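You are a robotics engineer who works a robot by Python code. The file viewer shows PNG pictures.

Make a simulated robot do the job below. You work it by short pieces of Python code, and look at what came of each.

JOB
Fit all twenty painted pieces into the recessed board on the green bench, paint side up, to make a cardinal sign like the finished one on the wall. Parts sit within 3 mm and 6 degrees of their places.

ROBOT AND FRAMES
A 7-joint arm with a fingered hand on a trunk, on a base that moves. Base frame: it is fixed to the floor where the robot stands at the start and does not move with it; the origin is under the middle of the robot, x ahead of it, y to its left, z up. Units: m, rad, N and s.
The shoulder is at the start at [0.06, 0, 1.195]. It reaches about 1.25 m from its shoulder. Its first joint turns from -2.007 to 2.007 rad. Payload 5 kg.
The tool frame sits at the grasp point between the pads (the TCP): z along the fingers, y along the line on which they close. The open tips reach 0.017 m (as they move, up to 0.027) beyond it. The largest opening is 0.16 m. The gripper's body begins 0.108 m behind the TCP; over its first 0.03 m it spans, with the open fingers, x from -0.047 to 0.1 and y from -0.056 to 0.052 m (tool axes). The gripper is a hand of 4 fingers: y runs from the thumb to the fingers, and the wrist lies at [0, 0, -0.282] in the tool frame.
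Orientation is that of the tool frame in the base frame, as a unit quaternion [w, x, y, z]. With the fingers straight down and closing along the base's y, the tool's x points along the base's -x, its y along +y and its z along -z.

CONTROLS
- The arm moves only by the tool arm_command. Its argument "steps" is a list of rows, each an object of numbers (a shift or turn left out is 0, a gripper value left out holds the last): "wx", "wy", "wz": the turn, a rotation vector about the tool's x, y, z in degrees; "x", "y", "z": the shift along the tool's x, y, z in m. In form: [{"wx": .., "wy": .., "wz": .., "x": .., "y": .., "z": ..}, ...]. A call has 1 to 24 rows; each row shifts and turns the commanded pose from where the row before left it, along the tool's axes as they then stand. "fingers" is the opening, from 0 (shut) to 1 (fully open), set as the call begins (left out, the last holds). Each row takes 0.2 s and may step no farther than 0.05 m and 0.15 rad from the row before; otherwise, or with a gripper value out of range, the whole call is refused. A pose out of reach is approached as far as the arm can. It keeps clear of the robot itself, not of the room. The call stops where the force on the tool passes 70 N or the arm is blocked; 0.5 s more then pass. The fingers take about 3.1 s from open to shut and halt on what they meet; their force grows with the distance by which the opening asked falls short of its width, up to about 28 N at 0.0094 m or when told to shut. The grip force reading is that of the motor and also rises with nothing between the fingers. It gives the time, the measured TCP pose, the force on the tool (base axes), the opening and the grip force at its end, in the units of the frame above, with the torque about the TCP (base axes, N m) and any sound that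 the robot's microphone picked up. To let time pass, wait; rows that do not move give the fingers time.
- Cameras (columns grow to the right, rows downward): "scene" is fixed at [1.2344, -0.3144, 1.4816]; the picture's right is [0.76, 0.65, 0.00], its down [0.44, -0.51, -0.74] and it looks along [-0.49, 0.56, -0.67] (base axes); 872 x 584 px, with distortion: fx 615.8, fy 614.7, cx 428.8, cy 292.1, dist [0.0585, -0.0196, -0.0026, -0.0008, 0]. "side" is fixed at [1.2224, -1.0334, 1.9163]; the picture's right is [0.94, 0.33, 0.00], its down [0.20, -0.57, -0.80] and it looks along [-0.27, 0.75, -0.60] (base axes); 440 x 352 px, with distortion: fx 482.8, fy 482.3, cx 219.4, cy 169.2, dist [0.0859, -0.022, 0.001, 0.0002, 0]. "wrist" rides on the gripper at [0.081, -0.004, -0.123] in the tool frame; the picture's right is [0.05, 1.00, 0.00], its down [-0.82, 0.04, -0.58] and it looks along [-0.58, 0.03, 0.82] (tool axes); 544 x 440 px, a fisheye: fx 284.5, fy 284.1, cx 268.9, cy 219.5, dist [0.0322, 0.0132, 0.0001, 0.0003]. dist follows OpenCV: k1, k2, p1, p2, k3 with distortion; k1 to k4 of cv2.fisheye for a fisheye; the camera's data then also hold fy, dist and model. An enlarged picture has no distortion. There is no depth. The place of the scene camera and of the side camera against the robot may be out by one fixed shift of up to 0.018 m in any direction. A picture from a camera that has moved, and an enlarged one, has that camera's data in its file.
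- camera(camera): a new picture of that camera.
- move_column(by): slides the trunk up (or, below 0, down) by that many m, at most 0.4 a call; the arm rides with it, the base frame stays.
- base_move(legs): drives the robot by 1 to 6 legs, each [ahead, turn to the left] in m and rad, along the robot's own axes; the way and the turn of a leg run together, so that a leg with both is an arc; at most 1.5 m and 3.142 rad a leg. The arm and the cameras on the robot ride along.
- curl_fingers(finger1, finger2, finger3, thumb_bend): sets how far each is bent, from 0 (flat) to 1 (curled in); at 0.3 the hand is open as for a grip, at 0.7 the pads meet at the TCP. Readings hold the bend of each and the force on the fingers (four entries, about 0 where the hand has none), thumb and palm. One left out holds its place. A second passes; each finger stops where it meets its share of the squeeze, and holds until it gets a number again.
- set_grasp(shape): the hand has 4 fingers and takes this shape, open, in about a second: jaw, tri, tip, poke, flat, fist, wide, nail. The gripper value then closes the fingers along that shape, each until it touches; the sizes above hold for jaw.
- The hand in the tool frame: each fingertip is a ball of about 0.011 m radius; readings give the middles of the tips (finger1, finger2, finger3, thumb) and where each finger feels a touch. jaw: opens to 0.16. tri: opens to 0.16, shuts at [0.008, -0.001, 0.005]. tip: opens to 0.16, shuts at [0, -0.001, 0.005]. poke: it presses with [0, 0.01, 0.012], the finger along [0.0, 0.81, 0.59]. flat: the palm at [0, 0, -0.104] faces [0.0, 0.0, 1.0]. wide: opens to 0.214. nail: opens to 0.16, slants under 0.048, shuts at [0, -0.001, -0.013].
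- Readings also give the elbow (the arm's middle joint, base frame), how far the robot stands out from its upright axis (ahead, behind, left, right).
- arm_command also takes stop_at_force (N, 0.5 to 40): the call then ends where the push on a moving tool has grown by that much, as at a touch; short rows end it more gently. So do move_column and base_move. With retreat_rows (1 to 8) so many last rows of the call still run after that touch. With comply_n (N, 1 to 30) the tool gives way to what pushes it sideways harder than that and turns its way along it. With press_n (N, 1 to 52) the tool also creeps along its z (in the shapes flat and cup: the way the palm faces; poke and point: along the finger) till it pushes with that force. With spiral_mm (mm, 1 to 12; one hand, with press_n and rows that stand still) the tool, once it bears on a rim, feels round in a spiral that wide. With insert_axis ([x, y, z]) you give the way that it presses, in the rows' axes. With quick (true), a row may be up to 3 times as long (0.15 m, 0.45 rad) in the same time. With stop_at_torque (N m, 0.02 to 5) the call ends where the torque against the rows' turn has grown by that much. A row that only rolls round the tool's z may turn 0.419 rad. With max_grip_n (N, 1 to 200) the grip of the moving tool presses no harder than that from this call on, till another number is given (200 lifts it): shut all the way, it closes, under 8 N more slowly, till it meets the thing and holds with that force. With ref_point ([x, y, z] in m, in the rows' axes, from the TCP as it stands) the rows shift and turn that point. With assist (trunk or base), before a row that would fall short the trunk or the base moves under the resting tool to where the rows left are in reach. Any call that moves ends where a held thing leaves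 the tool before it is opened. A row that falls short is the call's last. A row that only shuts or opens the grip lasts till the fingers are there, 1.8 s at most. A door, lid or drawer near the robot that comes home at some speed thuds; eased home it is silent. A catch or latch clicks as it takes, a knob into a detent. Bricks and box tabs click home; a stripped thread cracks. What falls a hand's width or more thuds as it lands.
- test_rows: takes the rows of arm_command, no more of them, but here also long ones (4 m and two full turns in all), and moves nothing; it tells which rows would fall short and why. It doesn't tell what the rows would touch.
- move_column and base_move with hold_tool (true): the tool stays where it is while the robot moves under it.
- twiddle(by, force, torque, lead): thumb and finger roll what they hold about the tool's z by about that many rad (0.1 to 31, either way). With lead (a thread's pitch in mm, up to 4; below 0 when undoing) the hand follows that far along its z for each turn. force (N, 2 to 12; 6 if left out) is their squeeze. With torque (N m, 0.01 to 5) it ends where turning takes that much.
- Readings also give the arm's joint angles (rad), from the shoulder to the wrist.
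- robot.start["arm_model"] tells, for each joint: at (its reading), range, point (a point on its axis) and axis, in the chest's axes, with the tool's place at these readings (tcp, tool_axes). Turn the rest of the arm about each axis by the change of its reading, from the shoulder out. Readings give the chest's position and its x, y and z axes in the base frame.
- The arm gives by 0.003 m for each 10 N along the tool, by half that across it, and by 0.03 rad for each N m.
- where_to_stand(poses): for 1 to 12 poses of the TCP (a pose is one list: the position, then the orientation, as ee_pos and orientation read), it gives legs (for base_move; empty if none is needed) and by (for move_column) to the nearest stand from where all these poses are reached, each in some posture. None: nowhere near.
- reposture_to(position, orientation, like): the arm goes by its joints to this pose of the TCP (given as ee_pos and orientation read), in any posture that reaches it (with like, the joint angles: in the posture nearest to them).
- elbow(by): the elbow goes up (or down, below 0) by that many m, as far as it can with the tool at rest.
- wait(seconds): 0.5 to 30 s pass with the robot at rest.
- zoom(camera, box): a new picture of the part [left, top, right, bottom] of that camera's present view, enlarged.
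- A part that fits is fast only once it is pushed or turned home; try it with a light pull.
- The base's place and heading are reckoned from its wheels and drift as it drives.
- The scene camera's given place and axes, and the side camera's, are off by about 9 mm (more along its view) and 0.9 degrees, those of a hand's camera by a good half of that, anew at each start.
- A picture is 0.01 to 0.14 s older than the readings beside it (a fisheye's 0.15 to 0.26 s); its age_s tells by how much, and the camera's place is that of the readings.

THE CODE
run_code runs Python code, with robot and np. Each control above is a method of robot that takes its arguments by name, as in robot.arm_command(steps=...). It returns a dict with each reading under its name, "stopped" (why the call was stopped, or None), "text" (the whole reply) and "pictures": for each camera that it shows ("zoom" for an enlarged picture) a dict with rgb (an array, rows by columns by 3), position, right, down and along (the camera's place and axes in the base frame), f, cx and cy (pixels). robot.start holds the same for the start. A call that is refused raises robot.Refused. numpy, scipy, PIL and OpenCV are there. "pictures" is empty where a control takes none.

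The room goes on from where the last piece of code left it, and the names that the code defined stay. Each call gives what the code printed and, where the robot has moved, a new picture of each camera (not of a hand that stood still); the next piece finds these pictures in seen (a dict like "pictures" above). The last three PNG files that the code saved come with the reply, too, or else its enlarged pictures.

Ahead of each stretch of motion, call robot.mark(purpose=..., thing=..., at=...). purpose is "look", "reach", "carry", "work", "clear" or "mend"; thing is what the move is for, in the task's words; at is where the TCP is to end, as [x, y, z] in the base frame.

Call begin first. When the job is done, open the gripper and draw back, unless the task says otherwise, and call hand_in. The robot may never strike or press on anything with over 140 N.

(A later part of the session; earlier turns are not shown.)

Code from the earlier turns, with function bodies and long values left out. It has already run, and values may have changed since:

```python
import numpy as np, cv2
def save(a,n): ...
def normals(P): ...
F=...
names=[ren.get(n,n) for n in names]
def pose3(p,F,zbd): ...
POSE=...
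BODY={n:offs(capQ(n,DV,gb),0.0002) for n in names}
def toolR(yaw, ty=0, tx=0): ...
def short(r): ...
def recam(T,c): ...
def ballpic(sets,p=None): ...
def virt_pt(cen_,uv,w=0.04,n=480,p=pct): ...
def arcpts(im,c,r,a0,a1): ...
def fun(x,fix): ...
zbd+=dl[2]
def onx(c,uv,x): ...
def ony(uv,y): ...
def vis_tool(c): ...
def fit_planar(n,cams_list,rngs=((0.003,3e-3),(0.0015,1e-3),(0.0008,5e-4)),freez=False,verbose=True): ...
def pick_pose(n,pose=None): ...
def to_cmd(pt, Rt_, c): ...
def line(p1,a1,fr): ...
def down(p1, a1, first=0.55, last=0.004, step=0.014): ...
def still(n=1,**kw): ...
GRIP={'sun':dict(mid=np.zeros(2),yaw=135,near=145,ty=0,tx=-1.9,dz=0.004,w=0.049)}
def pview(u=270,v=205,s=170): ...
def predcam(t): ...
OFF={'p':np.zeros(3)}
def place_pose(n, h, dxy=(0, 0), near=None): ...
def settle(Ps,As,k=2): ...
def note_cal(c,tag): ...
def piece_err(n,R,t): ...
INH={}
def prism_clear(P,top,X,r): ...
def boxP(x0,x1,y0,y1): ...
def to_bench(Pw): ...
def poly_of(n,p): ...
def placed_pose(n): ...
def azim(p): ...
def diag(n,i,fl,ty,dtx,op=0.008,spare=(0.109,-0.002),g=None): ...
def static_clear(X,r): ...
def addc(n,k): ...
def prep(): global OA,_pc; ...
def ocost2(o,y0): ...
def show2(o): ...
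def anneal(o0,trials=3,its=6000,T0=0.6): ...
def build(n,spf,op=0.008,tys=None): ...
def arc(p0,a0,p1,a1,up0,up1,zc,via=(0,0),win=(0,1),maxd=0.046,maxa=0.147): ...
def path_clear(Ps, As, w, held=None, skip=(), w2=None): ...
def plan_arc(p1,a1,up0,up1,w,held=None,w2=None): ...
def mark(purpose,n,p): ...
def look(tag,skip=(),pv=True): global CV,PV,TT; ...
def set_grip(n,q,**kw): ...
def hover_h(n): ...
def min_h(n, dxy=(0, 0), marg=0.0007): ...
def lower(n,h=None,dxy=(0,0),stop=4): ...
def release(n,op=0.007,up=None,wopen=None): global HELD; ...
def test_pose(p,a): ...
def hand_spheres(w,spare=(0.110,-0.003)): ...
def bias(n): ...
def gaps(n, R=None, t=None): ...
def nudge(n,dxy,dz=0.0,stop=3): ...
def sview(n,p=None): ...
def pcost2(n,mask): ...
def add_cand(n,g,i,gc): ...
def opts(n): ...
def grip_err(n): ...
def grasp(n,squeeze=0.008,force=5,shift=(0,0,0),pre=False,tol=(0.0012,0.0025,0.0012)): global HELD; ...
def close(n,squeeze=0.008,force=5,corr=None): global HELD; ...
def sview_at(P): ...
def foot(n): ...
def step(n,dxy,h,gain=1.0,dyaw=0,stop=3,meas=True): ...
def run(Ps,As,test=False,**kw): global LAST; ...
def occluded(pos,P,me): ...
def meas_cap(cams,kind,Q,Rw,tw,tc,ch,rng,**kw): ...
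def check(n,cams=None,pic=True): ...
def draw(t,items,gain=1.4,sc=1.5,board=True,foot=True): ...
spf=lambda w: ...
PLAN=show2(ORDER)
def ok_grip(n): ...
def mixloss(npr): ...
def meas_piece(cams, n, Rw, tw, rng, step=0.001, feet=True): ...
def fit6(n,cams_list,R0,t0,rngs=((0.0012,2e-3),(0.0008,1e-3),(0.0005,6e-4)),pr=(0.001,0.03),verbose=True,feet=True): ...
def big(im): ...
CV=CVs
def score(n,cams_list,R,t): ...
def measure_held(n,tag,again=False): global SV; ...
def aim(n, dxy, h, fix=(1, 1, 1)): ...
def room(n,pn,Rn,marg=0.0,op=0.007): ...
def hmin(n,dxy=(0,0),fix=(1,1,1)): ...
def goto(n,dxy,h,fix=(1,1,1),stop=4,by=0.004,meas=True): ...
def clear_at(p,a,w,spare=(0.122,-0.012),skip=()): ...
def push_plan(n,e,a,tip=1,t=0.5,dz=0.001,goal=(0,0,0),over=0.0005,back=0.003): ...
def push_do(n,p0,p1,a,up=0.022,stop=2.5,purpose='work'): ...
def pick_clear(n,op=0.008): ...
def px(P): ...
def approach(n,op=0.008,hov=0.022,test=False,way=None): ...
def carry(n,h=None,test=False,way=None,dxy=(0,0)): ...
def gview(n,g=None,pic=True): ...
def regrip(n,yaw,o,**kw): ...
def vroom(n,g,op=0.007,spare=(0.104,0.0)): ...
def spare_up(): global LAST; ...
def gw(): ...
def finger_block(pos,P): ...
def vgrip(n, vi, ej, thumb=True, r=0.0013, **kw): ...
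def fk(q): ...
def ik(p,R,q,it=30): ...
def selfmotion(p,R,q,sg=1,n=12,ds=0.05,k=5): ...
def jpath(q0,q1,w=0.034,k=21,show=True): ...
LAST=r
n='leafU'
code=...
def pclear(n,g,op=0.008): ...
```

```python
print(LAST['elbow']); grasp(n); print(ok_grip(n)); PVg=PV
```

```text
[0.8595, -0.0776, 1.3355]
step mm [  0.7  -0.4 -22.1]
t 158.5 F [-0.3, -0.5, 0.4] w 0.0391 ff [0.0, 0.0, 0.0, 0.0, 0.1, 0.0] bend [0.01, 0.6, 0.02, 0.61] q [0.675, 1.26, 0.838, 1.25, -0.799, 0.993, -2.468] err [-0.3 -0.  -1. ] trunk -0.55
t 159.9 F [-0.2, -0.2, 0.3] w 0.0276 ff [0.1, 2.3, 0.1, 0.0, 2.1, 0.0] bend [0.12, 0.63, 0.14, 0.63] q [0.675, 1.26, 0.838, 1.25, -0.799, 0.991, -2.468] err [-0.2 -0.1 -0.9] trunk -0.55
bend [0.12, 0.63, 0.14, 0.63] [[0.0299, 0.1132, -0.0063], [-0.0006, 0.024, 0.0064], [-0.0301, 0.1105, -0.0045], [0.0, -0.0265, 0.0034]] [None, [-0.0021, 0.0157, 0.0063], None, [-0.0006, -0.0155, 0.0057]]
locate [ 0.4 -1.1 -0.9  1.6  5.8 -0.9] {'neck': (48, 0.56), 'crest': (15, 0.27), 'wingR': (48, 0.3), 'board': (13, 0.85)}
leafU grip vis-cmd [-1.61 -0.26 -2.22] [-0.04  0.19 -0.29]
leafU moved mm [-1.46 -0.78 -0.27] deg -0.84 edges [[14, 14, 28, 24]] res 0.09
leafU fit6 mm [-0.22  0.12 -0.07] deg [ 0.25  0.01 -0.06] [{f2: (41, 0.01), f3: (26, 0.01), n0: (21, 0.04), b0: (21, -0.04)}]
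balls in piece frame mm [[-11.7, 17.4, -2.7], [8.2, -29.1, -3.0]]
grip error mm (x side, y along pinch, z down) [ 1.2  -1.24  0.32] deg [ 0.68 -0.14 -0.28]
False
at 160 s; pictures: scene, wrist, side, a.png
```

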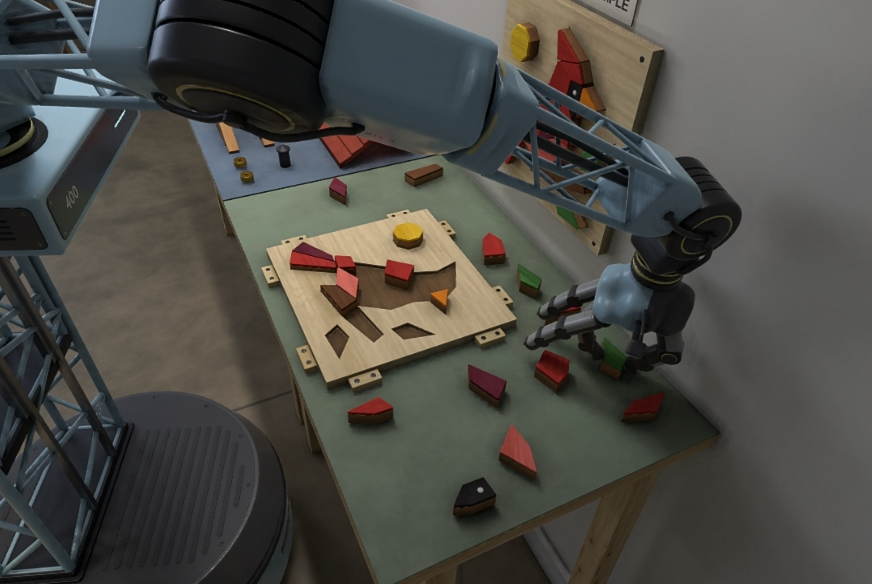

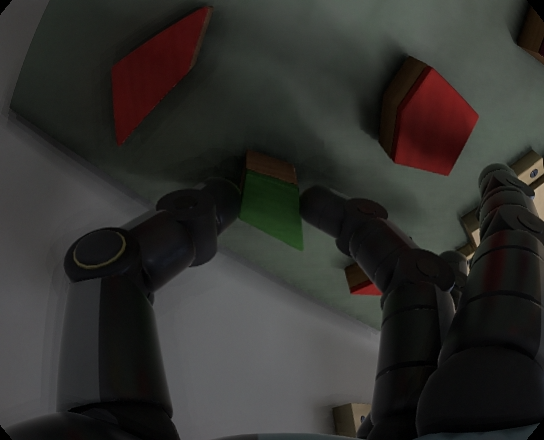

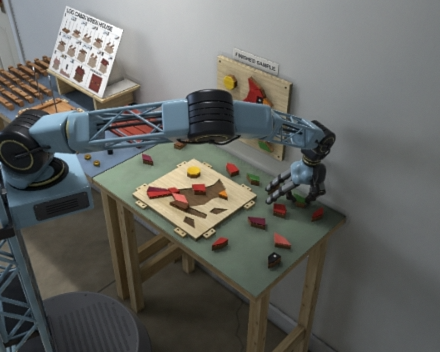

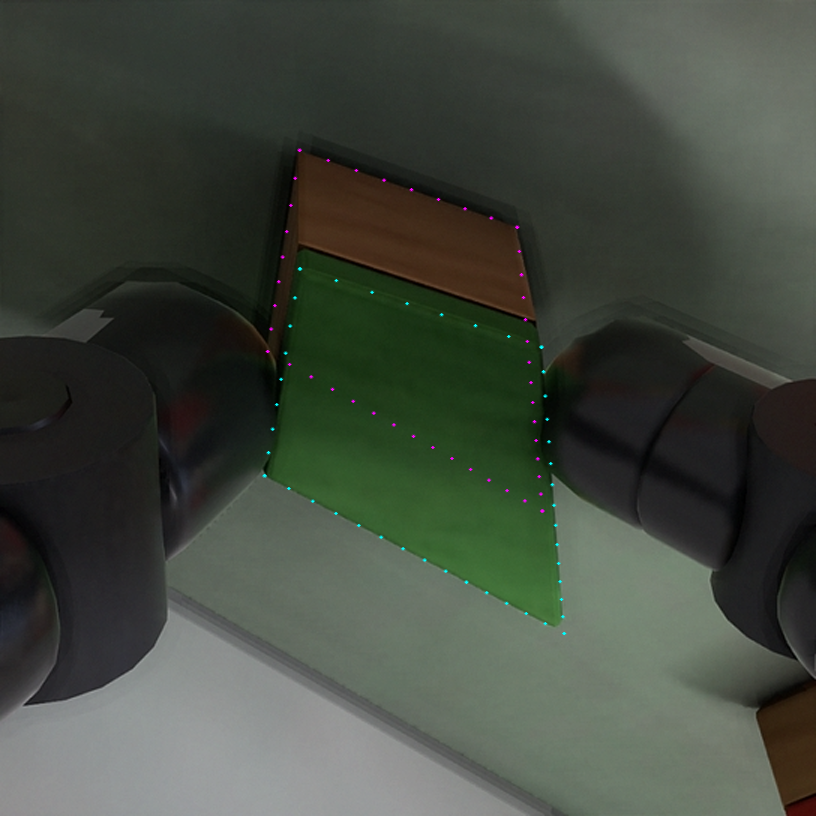

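```python
code='''
def regauge(n):
    look(n+' grip2',skip=(n,)); cams=[recam([PV]+TT,CV)]; POSE[n]=fit_planar(n,cams,rngs=((0.004,4e-3),(0.003,3e-3),(0.0015,1e-3),(0.0008,5e-4))); pv,Rv=vis_tool(CV)
    Rp,tp=fit6(n,cams,*pose3(POSE[n],F,zbd),rngs=((0.002,3e-3),(0.0012,2e-3),(0.0008,1e-3),(0.0005,6e-4)),pr=(0.003,0.003,0.001,0.04,0.04,0.1)); INH[n]=(Rv.T@Rp,Rv.T@(tp-pv))
    tips=np.array(LAST['fingertips']); B=(pv+tips[[1,3]]@Rv.T-tp)@Rp; print('balls in piece frame mm',(B*1000).round(1).tolist(),'tilt',round(np.degrees(np.arccos(Rp[2,2])),1)); grip_err(n)
    save(draw(recam([PV],CV)[0],[(n,Rp,tp)],sc=1.5),'a.png')
'''
exec(code); open('lib.py','a').write(code)
r=still(1); print(r['fingertips'],r.get('touch')); regauge(n); print(ok_grip(n))
```

```text
t 160.3 F [0.5, -0.1, -0.1] w 0.0276 ff [0.1, 2.2, 0.1, 0.0, 2.2, 0.0] bend [0.14, 0.63, 0.15, 0.63] q [0.675, 1.26, 0.838, 1.25, -0.799, 0.991, -2.468] err [-0.2 -0.1 -0.9] trunk -0.55
[[0.0299, 0.1109, -0.005], [-0.0006, 0.024, 0.0064], [-0.0296, 0.1102, -0.0038], [0.0, -0.0265, 0.0034]] [None, [-0.0006, 0.0159, 0.0062], None, [-0.0018, -0.0152, 0.0048]]
locate [ 0.5 -0.2 -0.3  1.8  5.5 -0.9] {'neck': (48, 0.6), 'crest': (15, 0.29), 'wingR': (48, 0.31), 'board': (11, 1.07)}
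leafU grip2 vis-cmd [-1.64 -0.27 -2.18] [-0.04  0.2  -0.26]
leafU moved mm [-0.04  0.    0.  ] deg 0.02 edges [[14, 14, 28, 25]] res 0.11
leafU fit6 mm [-0.22  0.11 -0.1 ] deg [ 0.48 -0.06 -0.07] [{f2: (41, 0.0), f3: (26, 0.01), n0: (21, -0.0), b0: (21, -0.0)}]
balls in piece frame mm [[-11.7, 17.4, -2.6], [8.2, -29.1, -2.9]] tilt 0.5
grip error mm (x side, y along pinch, z down) [ 1.24 -1.24  0.27] deg [ 0.66 -0.13 -0.26]
False
at 160 s; pictures: scene, wrist, side, a.png
```

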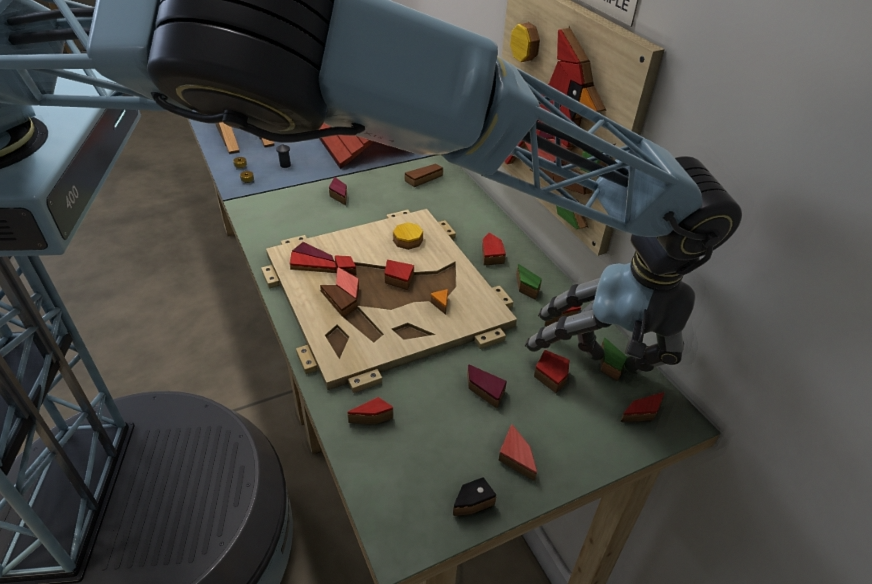

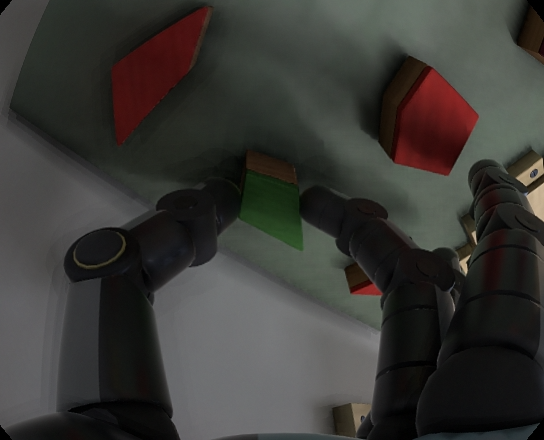

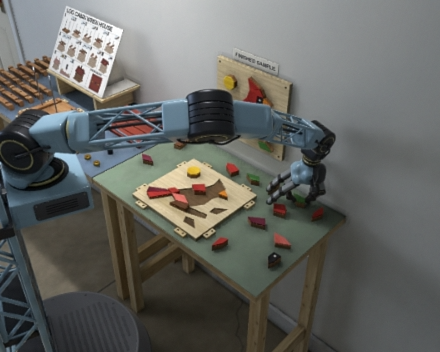

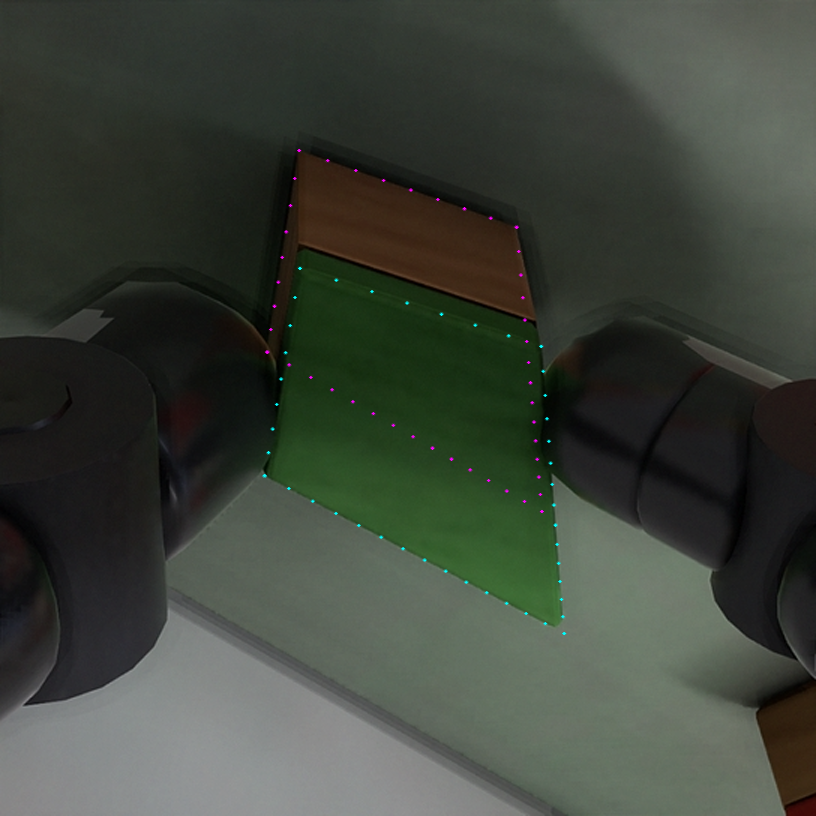

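```python
OFF['p']=np.array([-0.002,-0.0002,-0.0012])
if carry(n,test=True): carry(n); hmin(n)
```

```text
path rows 17 clear low 27.5 wall 11.5 ((0, 0), 0)
17 every row is in reach

path rows 17 clear low 27.5 wall 11.5 ((0, 0), 0)
t 164.2 F [0.5, 0.4, 0.3] w 0.0274 ff [0.1, 4.5, 0.0, 0.1, 4.7, 0.0] bend [0.23, 0.63, 0.23, 0.63] q [0.152, 0.642, 0.023, 2.272, -0.482, 0.098, -0.435] err [-0.4  1.3  0.9] trunk -0.55
locate [ 0.6 -0.1  0.5 -4.2 -0.9 -0.3] {'neck': (14, 0.4), 'head': (15, 0.27), 'wingP1': (19, 0.59), 'breast': (16, 0.57), 'board': (387, 0.16)}
leafU over vis-cmd [-1.3  -0.75 -0.63] [-0.01  0.05  0.24]
starts [(115, -4), (110, 0), (109, 4), (80, 99)]
leafU fit6 mm [-0.11  0.09  0.21] deg [-0.41  0.15 -0.21] [{f2: (41, -0.03), f3: (22, -0.03), n0: (21, -0.01), b0: (21, -0.01)}, {f0: (20, 0.03), f3: (24, 0.07), n2: (41, -0.02), b2: (38, 0.18)}]
leafU off mm top [0.72 0.04] bottom [ 0.66 -0.35] over floor 13.75 tilt/yaw [-0.88  0.13 -0.17]
in-hand drift mm [-0.02  0.32 -0.38] deg [0.53 0.51 0.12]
gaps {'wall': -0.24}
hand touches at foot height {'board': (1.6, [6, -33, 17])}
at 164 s; pictures: scene, wrist, side, a.png
```

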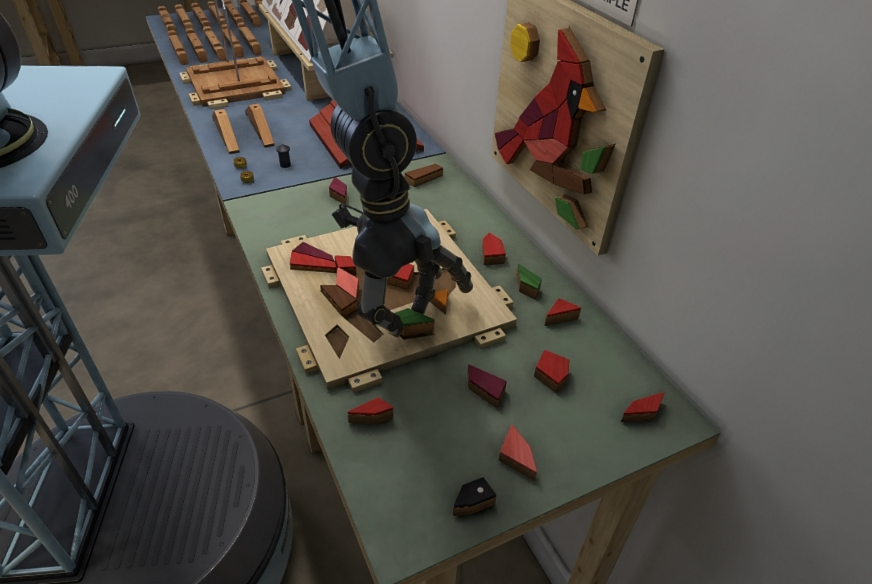

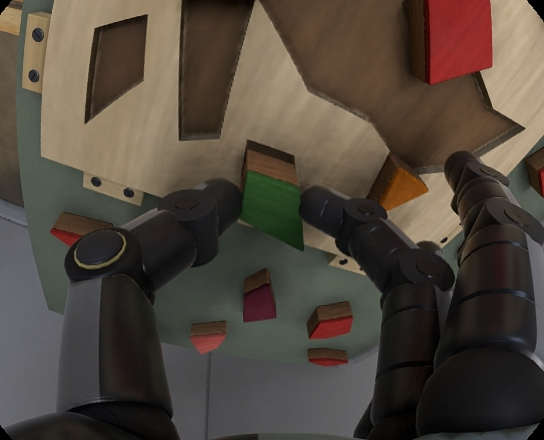

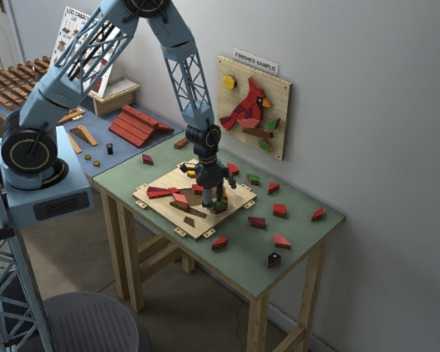

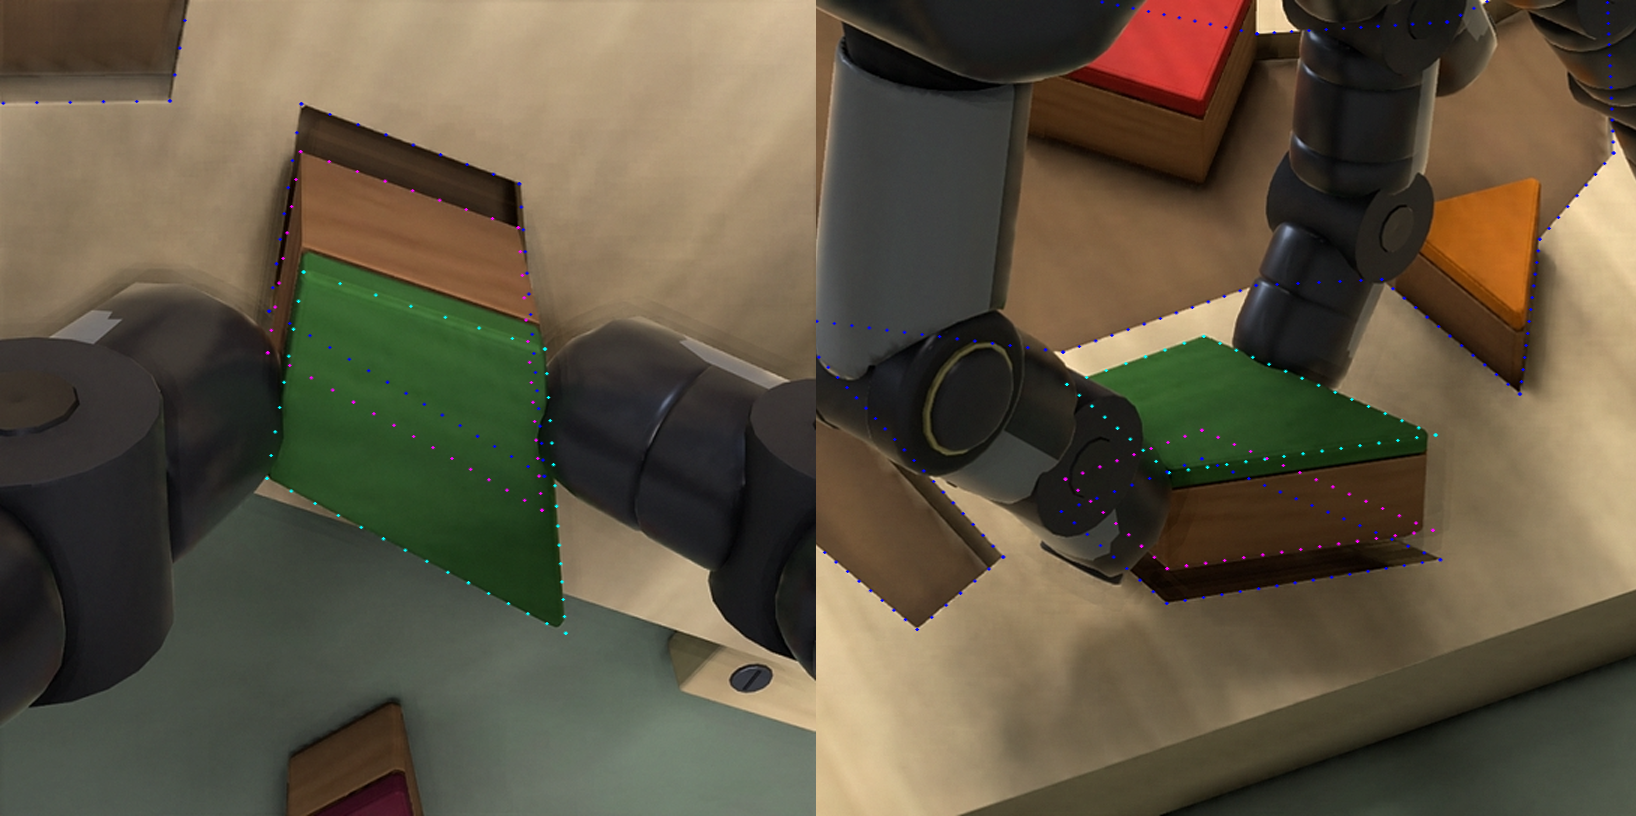

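```python
r=goto(n,(0,0),0.0024,fix=(0,0,0),by=0.003)
```

```text
step mm [ -0.46   0.59 -11.35] deg [0. 0. 0.]
t 165.6 F [0.2, -0.3, 0.0] w 0.0275 ff [0.1, 4.4, 0.0, 0.1, 4.7, 0.1] bend [0.23, 0.63, 0.23, 0.63] q [0.133, 0.667, 0.0, 2.271, -0.483, 0.072, -0.429] err [-1.1  0.1  0.5] trunk -0.55
mean F [0.46, -0.18, -0.15] touch [None, [-0.0024, 0.0159, 0.0068], None, [-0.0009, -0.016, 0.0051]]
locate [-1.2  0.6 -1.1 -5.3 -1.6  1.5] {'head': (13, 0.18), 'board': (386, 0.14)}
leafU down vis-cmd [-2.38 -0.57 -1.64] [0.09 0.09 0.31]
starts [(111, -2), (95, 0), (90, 2), (80, 99)]
leafU fit6 mm [ 0.11  0.05 -0.12] deg [-0.13 -0.05 -0.06] [{f2: (41, 0.0), f3: (22, 0.01), n0: (21, 0.0)}, {f0: (19, 0.0), f3: (24, -0.01), n2: (41, 0.0)}]
leafU off mm top [-0.87  0.12] bottom [-0.47 -0.1 ] over floor 1.29 tilt/yaw [-0.5  -0.9   0.04]
in-hand drift mm [-0.12 -0.06  0.12] deg [-0.01 -1.03 -0.17]
gaps {'wall': 0.08}
at 166 s; pictures: scene, wrist, side, a.png
```

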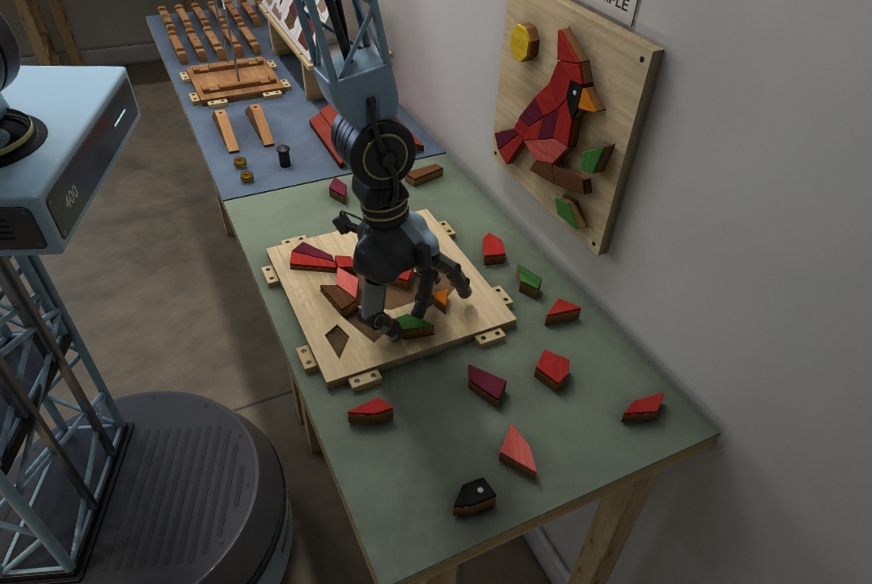

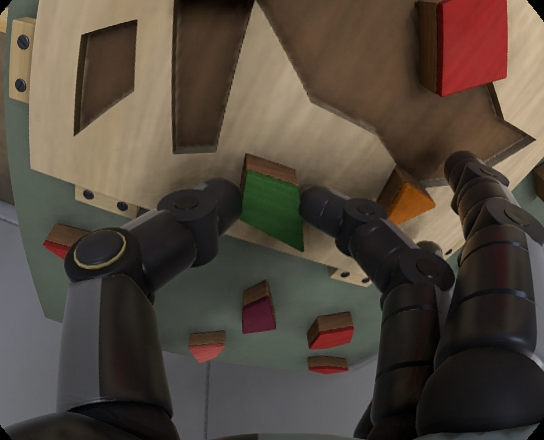

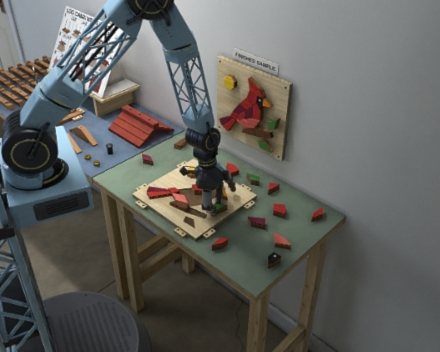

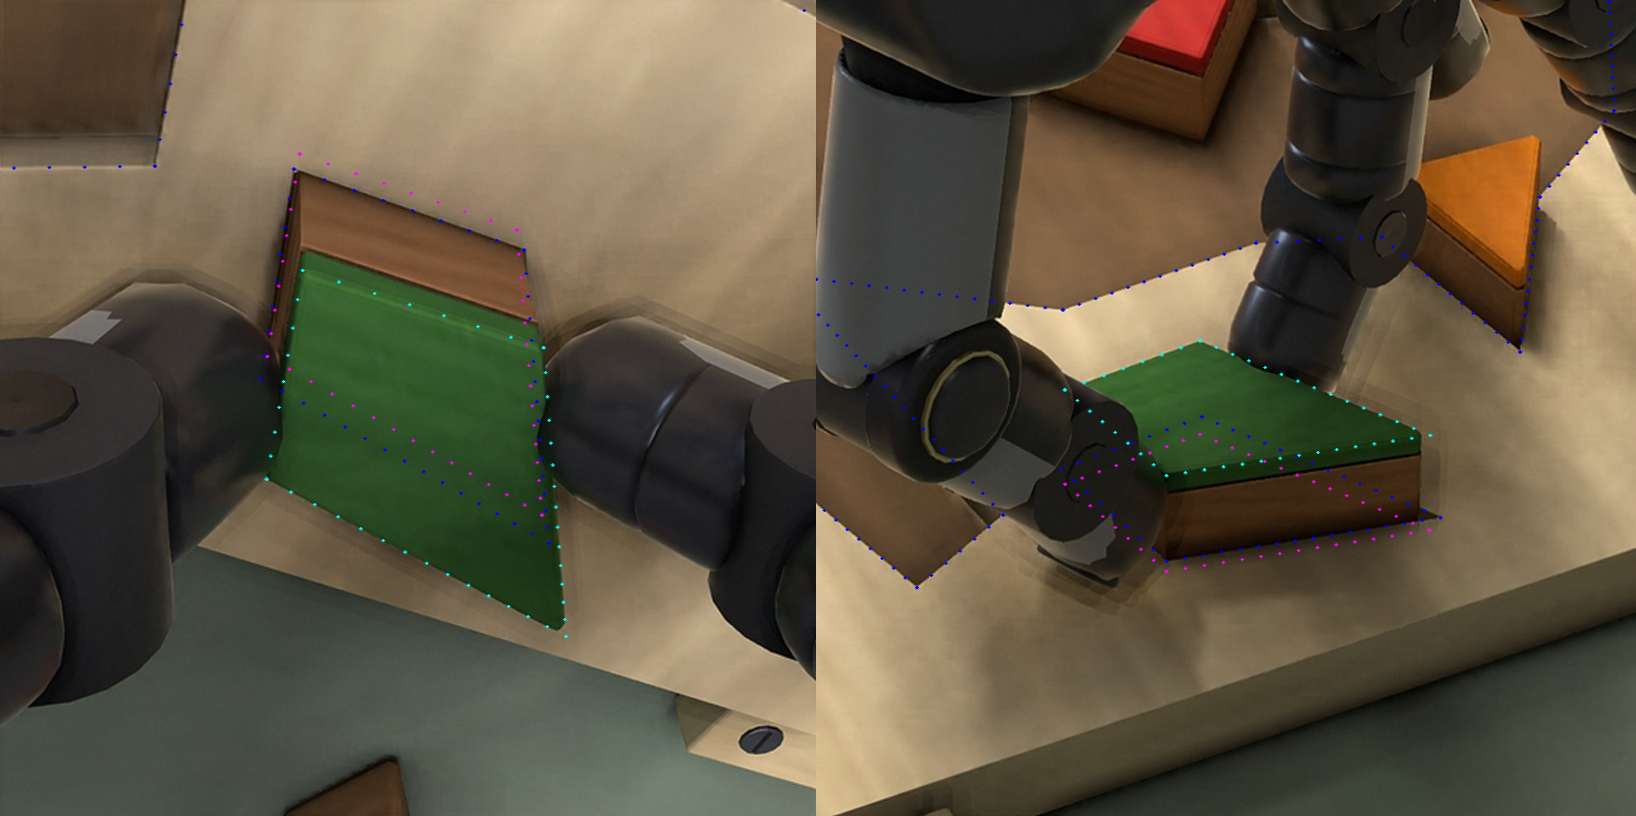

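```python
release(n)
n='breast'; set_grip(n,PLAN[n]); print((BODY[n]*1000).round(1).tolist(),np.degrees(np.arctan2(*normals(BODY[n]).T[::-1])).round(1),np.degrees(POSE[n][2]),POSE[n])
print({k:PLAN[n][k] for k in ('yaw','ty','tx','dz','ypick','yplace','w','mid')}); gview(n); pclear(n,GRIP[n]); vroom(n,GRIP[n],spare=(0.1,0.002))
```

```text
t 167.9 F [0.7, -0.4, 0.5] w 0.0383 ff [0.0, 0.1, 0.0, 0.0, 0.0, 0.0] bend [0.03, 0.6, 0.02, 0.6] q [0.166, 0.616, 0.04, 2.278, -0.478, 0.12, -0.44] err [-0.9 -0.1 -1.2] trunk -0.55
locate [-0.6  0.9 -0.5 -4.6 -2.9  1.9] {'neck': (13, 0.29), 'head': (17, 0.13), 'wingP1': (32, 0.69), 'breast': (25, 0.44), 'leafD': (17, 0.2), 'board': (417, 0.13)}
leafU up vis-cmd [-2.68 -0.01 -1.92] [0.12 0.16 0.26]
leafU fit6 mm [-0.26  0.59  0.39] deg [-0.08 -0.18 -0.12] [{f2: (41, 0.01), f3: (41, 0.03), n0: (21, 0.01)}, {f0: (13, 0.04), f3: (41, -0.01), n1: (7, 0.07), n2: (41, 0.01)}]
leafU off mm top [-0.48  0.43] bottom [-0.39  0.43] over floor 0.39 tilt/yaw [-0.   -0.2  -0.12]
leafU seated at [-0.54  0.29] 0.02
[[-16.0, 18.5], [-17.8, -28.6], [19.2, -24.8], [17.2, 14.4], [-2.6, 38.1]] [177.8 -84.1   2.9  39.9 145.7] 67.16646226435152 [-0.0081158   0.20635475  1.17227591  0.00595447]
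{'yaw': np.float64(94.0), 'ty': 12, 'tx': np.float64(-1.5571779997364004), 'dz': np.float64(0.0016), 'ypick': np.float64(161.16646226435154), 'yplace': np.float64(94.00000000000001), 'w': np.float64(0.06480709838867188), 'mid': array([-0.00040074,  0.00573083])}
do -3.0 {'fa': 17.8, 'm1': 0.0, 'm2': 14.8, 'com': 1.6, 'w': 64.3, 'j1': 3.0, 'j2': 1.0}
do -1.5 {'fa': 8.5, 'm1': 0.0, 'm2': 16.3, 'com': 0.7, 'w': 64.7, 'j1': 3.0, 'j2': 1.0}
do 0 {'fa': 2.3, 'm1': 0.0, 'm2': 17.8, 'com': 0.2, 'w': 64.8, 'j1': 3.0, 'j2': 1.0}
do 1.5 {'fa': 9.8, 'm1': 0.0, 'm2': 17.8, 'com': 1.1, 'w': 64.7, 'j1': 3.0, 'j2': 1.0}
do 3.0 {'fa': 19.2, 'm1': 0.0, 'm2': 16.3, 'com': 2.0, 'w': 64.5, 'j1': 3.0, 'j2': 1.0}
tool x (shift +x) points along [-1.   -0.07]  do+ along [-1.   -0.07]
pick 161 wall 10.7 {'static': 5.9} place {}
at 168 s; pictures: scene, wrist, side, a.png, g.png
```

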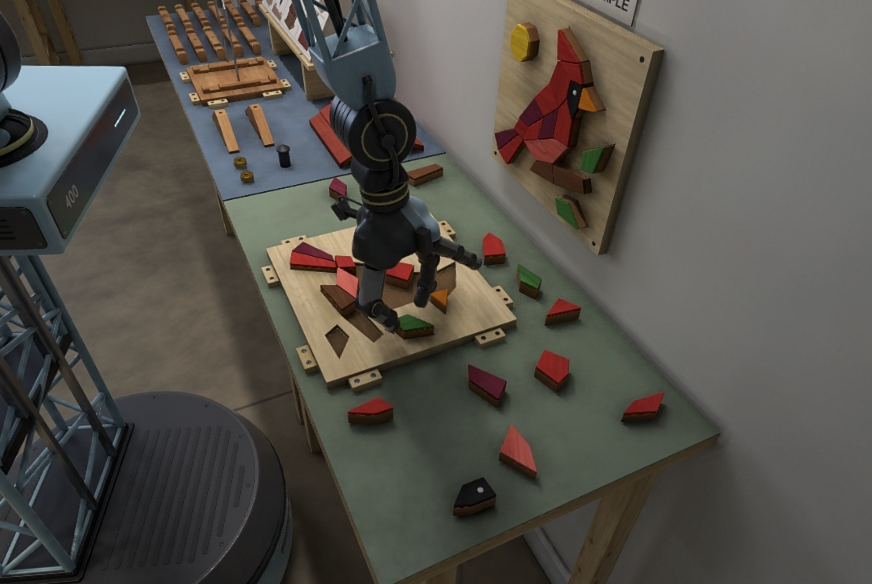

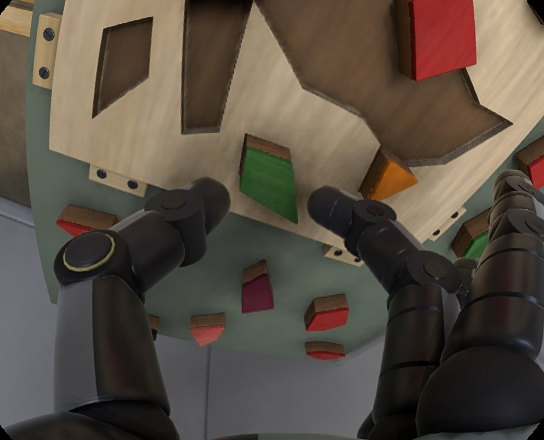

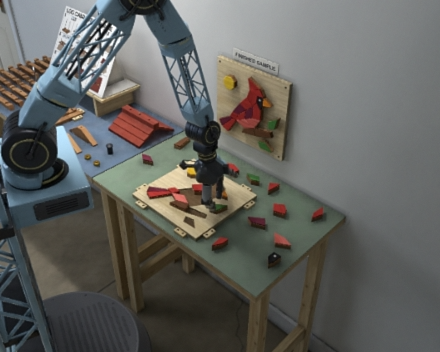

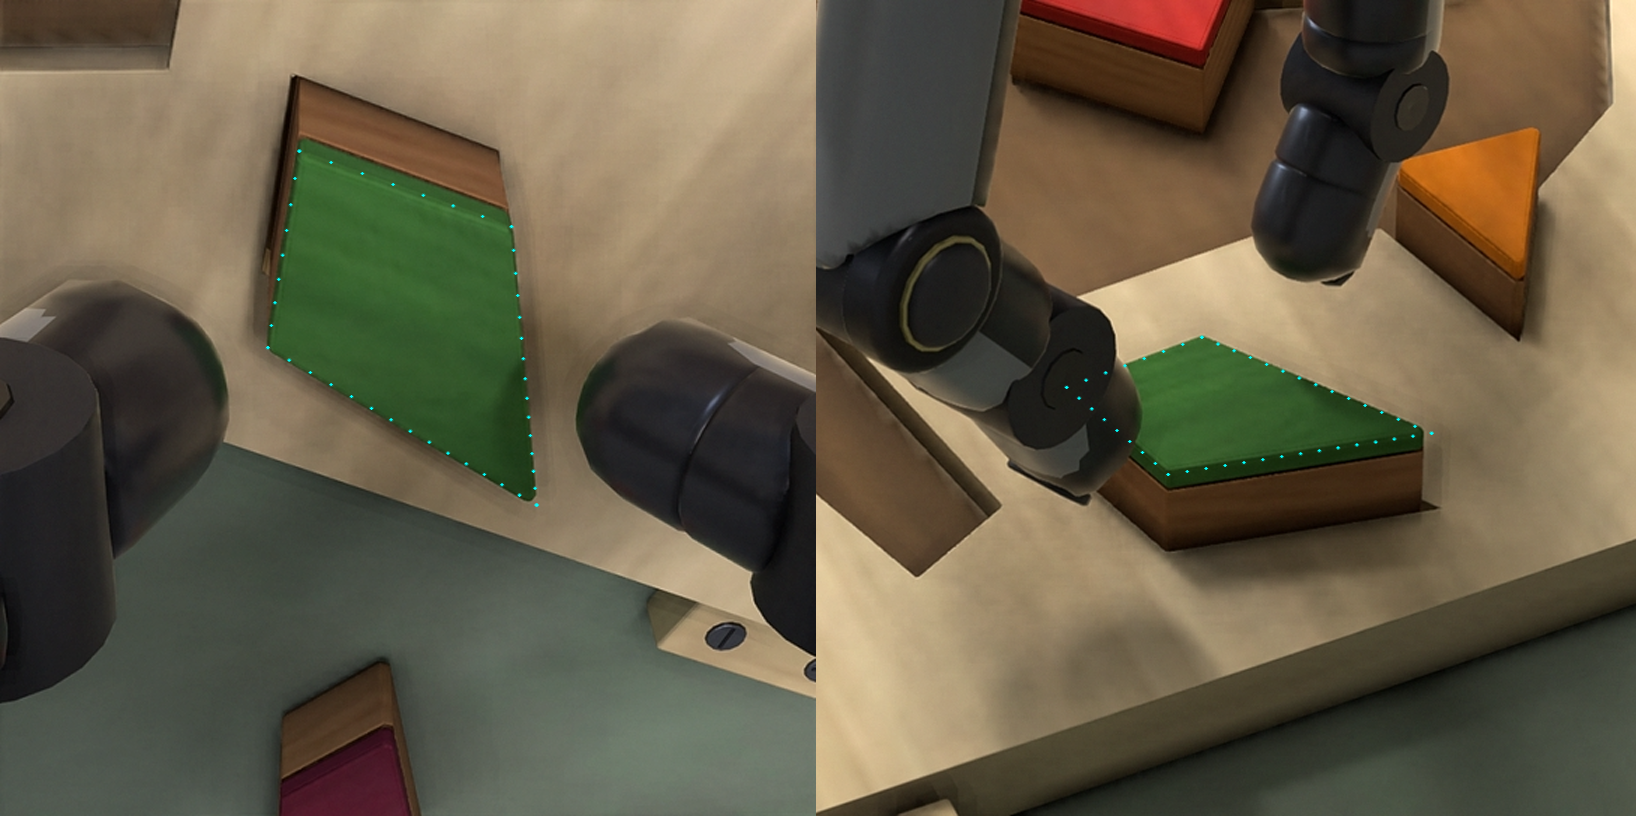

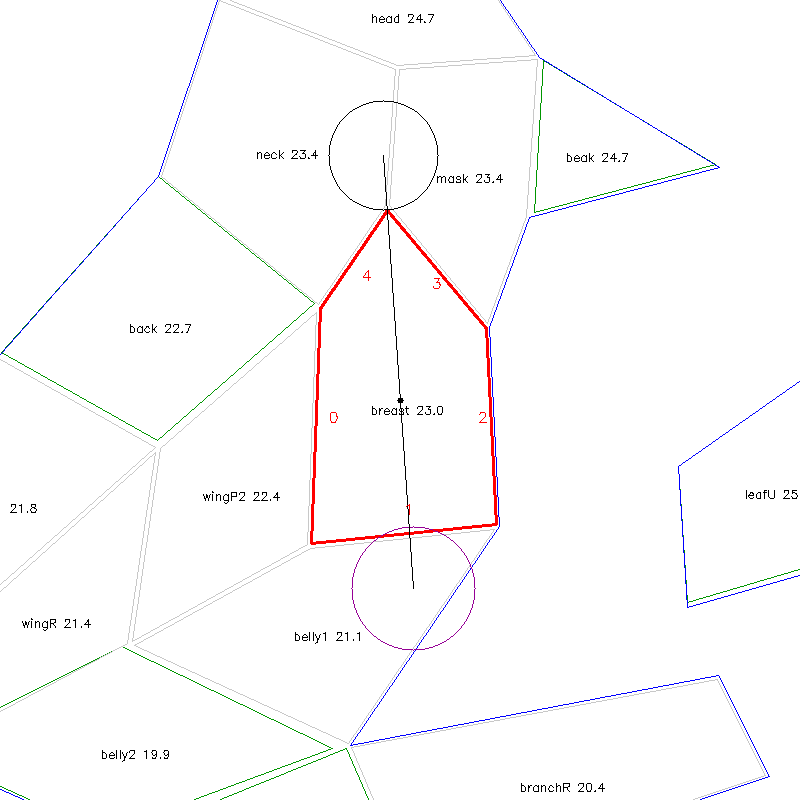

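```python
for ty in (12,14,16):
    g=vgrip(n,4,1,False,dz=0.0026,ty=ty); pclear(n,g); vroom(n,g,spare=(0.1,0.002))
GRIP[n]=vgrip(n,4,1,False,dz=0.0026,ty=14)
OFF['p']=np.array([-0.0015,0.0,-0.0015])
if approach(n,test=True): approach(n)
```

```text
yaw 95.9 w 63.9 com -1.2 edge margins 21.8 15.3 corner cone 49.8 56.0
pick 163 wall 13.1 {'static': 4.8} place {'board': (1.1, [6, -54, 17])}
yaw 95.9 w 63.9 com -1.2 edge margins 21.8 15.3 corner cone 49.8 56.0
pick 163 wall 14.1 {'static': 4.7} place {'board': (1.6, [6, -54, 17])}
yaw 95.9 w 63.9 com -1.2 edge margins 21.8 15.3 corner cone 49.8 56.0
pick 163 wall 15.2 {'static': 4.6} place {'board': (1.9, [6, -54, 17])}
yaw 95.9 w 63.9 com -1.2 edge margins 21.8 15.3 corner cone 49.8 56.0
path rows 11 clear low 15.4 wall 1.0 ((0, 0.05), 0)
11 every row is in reach

path rows 11 clear low 15.4 wall 1.0 ((0, 0.05), 0)
t 170.6 F [0.5, -1.4, 0.0] w 0.0706 ff [0.0, 0.0, 0.0, 0.0, 0.1, 0.0] bend [0.02, 0.52, 0.02, 0.52] q [0.017, 0.798, 0.248, 1.925, -0.74, 0.248, -0.787] err [-0.3  1.1 -1.5] trunk -0.55
locate [-0.   1.6 -0.3  1.4  2.1  0.1] {'leafD': (13, 0.23), 'crest': (22, 0.11), 'board': (151, 0.19)}
breast hover vis-cmd [-1.73  1.76 -1.78] [ 0.   -0.02 -0.14]
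breast moved mm [ 0.08  0.07 -0.01] deg 0.08 edges [[28, 21, 22, 17, 12]] res 0.22
at 171 s; pictures: scene, wrist, side, a.png
```

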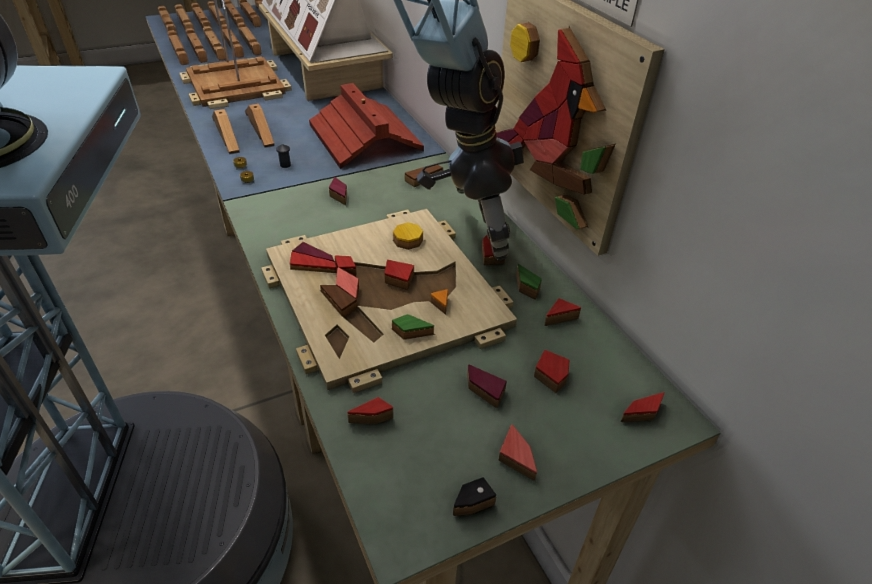

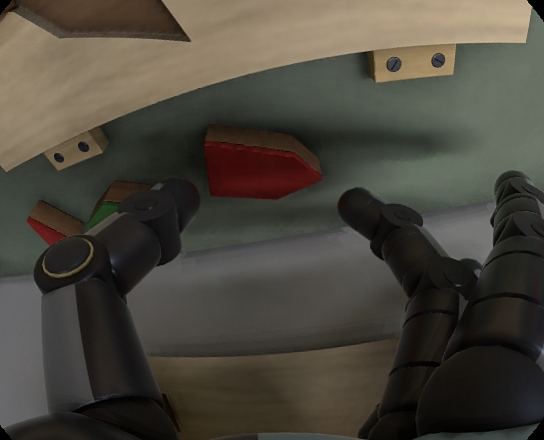

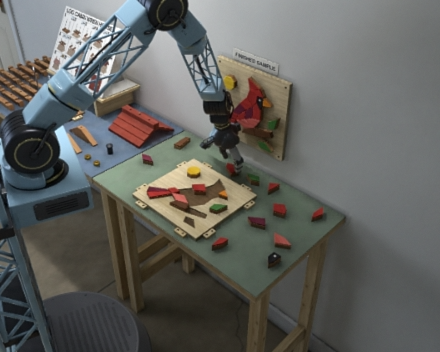

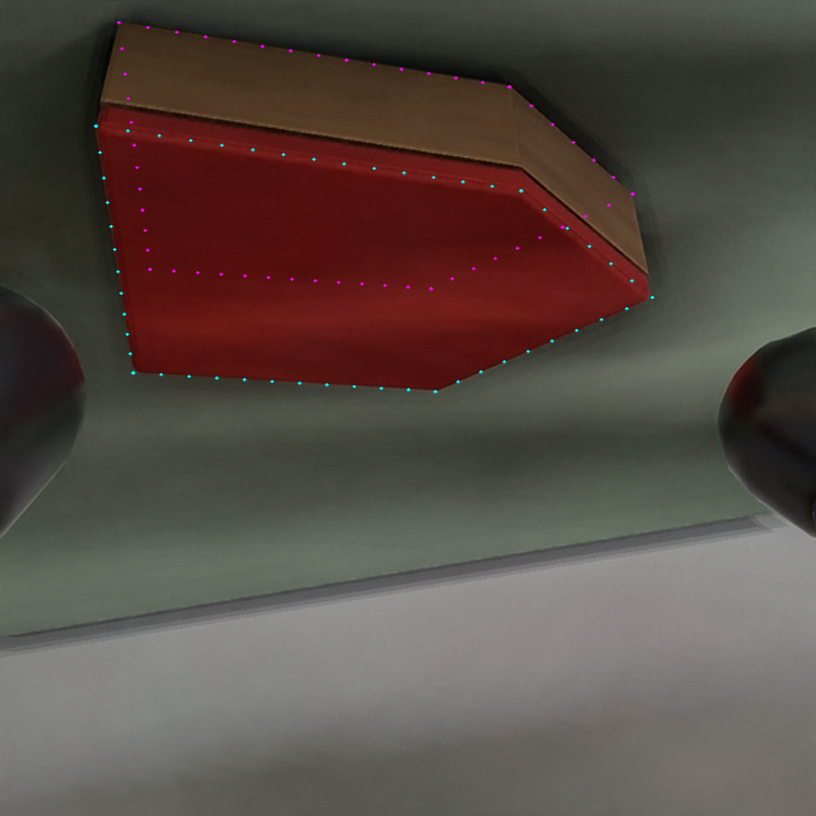

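```python
pv,Rv=vis_tool(CV); S=hand_spheres(0.071,(0.124,-0.013)); 
for dzz in (0.01,0,-0.01,-0.022):
    X=to_bench(pv+[0,0,dzz]+S[:,:3]@Rv.T); c,cw=static_clear(X,S[:,3]); j=np.argsort(cw)[:3]; print(dzz,[(round(cw[i]*1000,1),(S[i]*1000).round().tolist(),(X[i]*1000).round().tolist()) for i in j])
a=robot.zoom(camera='scene',box=[430,80,610,230])['pictures']['zoom']['rgb']; b=robot.zoom(camera='side',box=[190,80,290,170])['pictures']['zoom']['rgb']
save(np.clip(a*1.6,0,255).astype(np.uint8),'z1.png'); save(np.clip(b*1.6,0,255).astype(np.uint8),'z2.png')
```

```text
0.01 [(np.float64(-3.0), [-30.0, 93.0, -55.0, 14.0], [-97.0, 251.0, 120.0]), (np.float64(-2.7), [-30.0, 105.0, -47.0, 13.0], [-108.0, 256.0, 113.0]), (np.float64(1.0), [-30.0, 121.0, -22.0, 12.0], [-123.0, 267.0, 89.0])]
0 [(np.float64(-0.1), [-30.0, 93.0, -55.0, 14.0], [-97.0, 251.0, 110.0]), (np.float64(2.1), [-30.0, 82.0, -62.0, 14.0], [-87.0, 246.0, 117.0]), (np.float64(3.7), [-30.0, 119.0, -31.0, 12.0], [-121.0, 264.0, 88.0])]
-0.01 [(np.float64(4.9), [-30.0, 82.0, -62.0, 14.0], [-87.0, 246.0, 107.0]), (np.float64(6.4), [-30.0, 116.0, -40.0, 13.0], [-118.0, 261.0, 87.0]), (np.float64(7.0), [-30.0, 93.0, -55.0, 14.0], [-97.0, 251.0, 100.0])]
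-0.022 [(np.float64(13.0), [-30.0, 105.0, -47.0, 13.0], [-108.0, 256.0, 81.0]), (np.float64(13.1), [-30.0, 82.0, -62.0, 14.0], [-87.0, 246.0, 95.0]), (np.float64(13.9), [-30.0, 116.0, -40.0, 13.0], [-118.0, 261.0, 75.0])]
at 171 s; pictures: z1.png, z2.png
```

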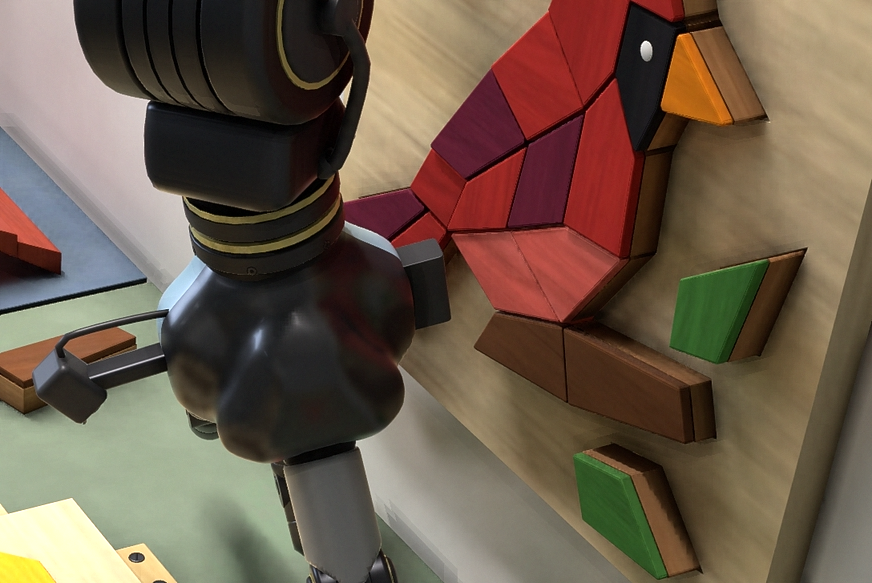

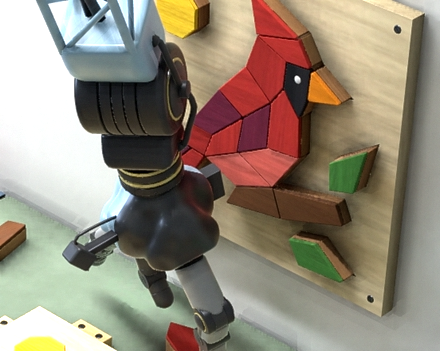

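```python
ok=grasp(n,pre=True,tol=(0.0008,0.002,0.0012)); print(ok, ok and ok_grip(n))
```

```text
step mm [  0.3  -1.7 -21.7]
t 172.1 F [-0.6, 0.8, -0.1] w 0.0706 ff [0.0, 0.0, 0.1, 0.0, 0.0, 0.0] bend [0.02, 0.52, 0.02, 0.52] q [-0.009, 0.831, 0.211, 1.918, -0.752, 0.211, -0.77] err [ 0.4  1.8 -1.2] trunk -0.55
locate [ 0.7 -0.8 -0.3  0.7  3.1 -1.9] {'crest': (14, 0.22), 'board': (128, 0.14)}
breast around vis-cmd [-1.13  0.95 -2.2 ] [-0.11 -0.08 -0.16]
breast moved mm [ 0.21  0.43 -0.66] deg 0.09 edges [[28, 21, 22, 17, 12]] res 0.25
grip error mm (x side, y along pinch, z down) [ 0.69 -0.9  -0.25] deg [-0.2  -0.07 -0.02]
t 173.4 F [-0.1, 1.3, 0.0] w 0.0608 ff [0.0, 4.5, 0.0, 0.0, 4.5, 0.0] bend [0.14, 0.55, 0.13, 0.55] q [-0.01, 0.831, 0.211, 1.918, -0.752, 0.211, -0.77] err [ 0.5  1.7 -1.2] trunk -0.55
bend [0.14, 0.55, 0.13, 0.55] [[0.0298, 0.1108, -0.0047], [-0.0001, 0.0409, 0.0064], [-0.0302, 0.1105, -0.0037], [-0.0004, -0.0428, 0.0043]] [None, [-0.0001, 0.0322, 0.0059], None, [-0.0008, -0.0331, 0.0042]]
locate [ 0.1  0.1 -0.1  0.7  2.9 -2.5] {'crest': (16, 0.18), 'board': (127, 0.17)}
breast grip vis-cmd [-1.07  0.94 -2.44] [-0.14 -0.08 -0.15]
breast moved mm [0.64 0.22 0.  ] deg -0.55 edges [[28, 20, 22, 17, 12]] res 0.15
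breast fit6 mm [-0.41 -0.88  0.89] deg [-0.28  0.36 -0.01] [{f1: (21, -0.02), f2: (33, -0.01), f3: (25, -0.0), n0: (41, -0.05), n4: (18, -0.03), b0: (41, 0.08), b4: (18, 0.01)}]
balls in piece frame mm [[-3.6, 46.5, -3.7], [5.3, -36.8, -3.7]]
grip error mm (x side, y along pinch, z down) [ 1.11 -0.41  0.  ] deg [ 0.32 -0.06 -0.01]
True True
at 173 s; pictures: scene, wrist, side, a.png
```

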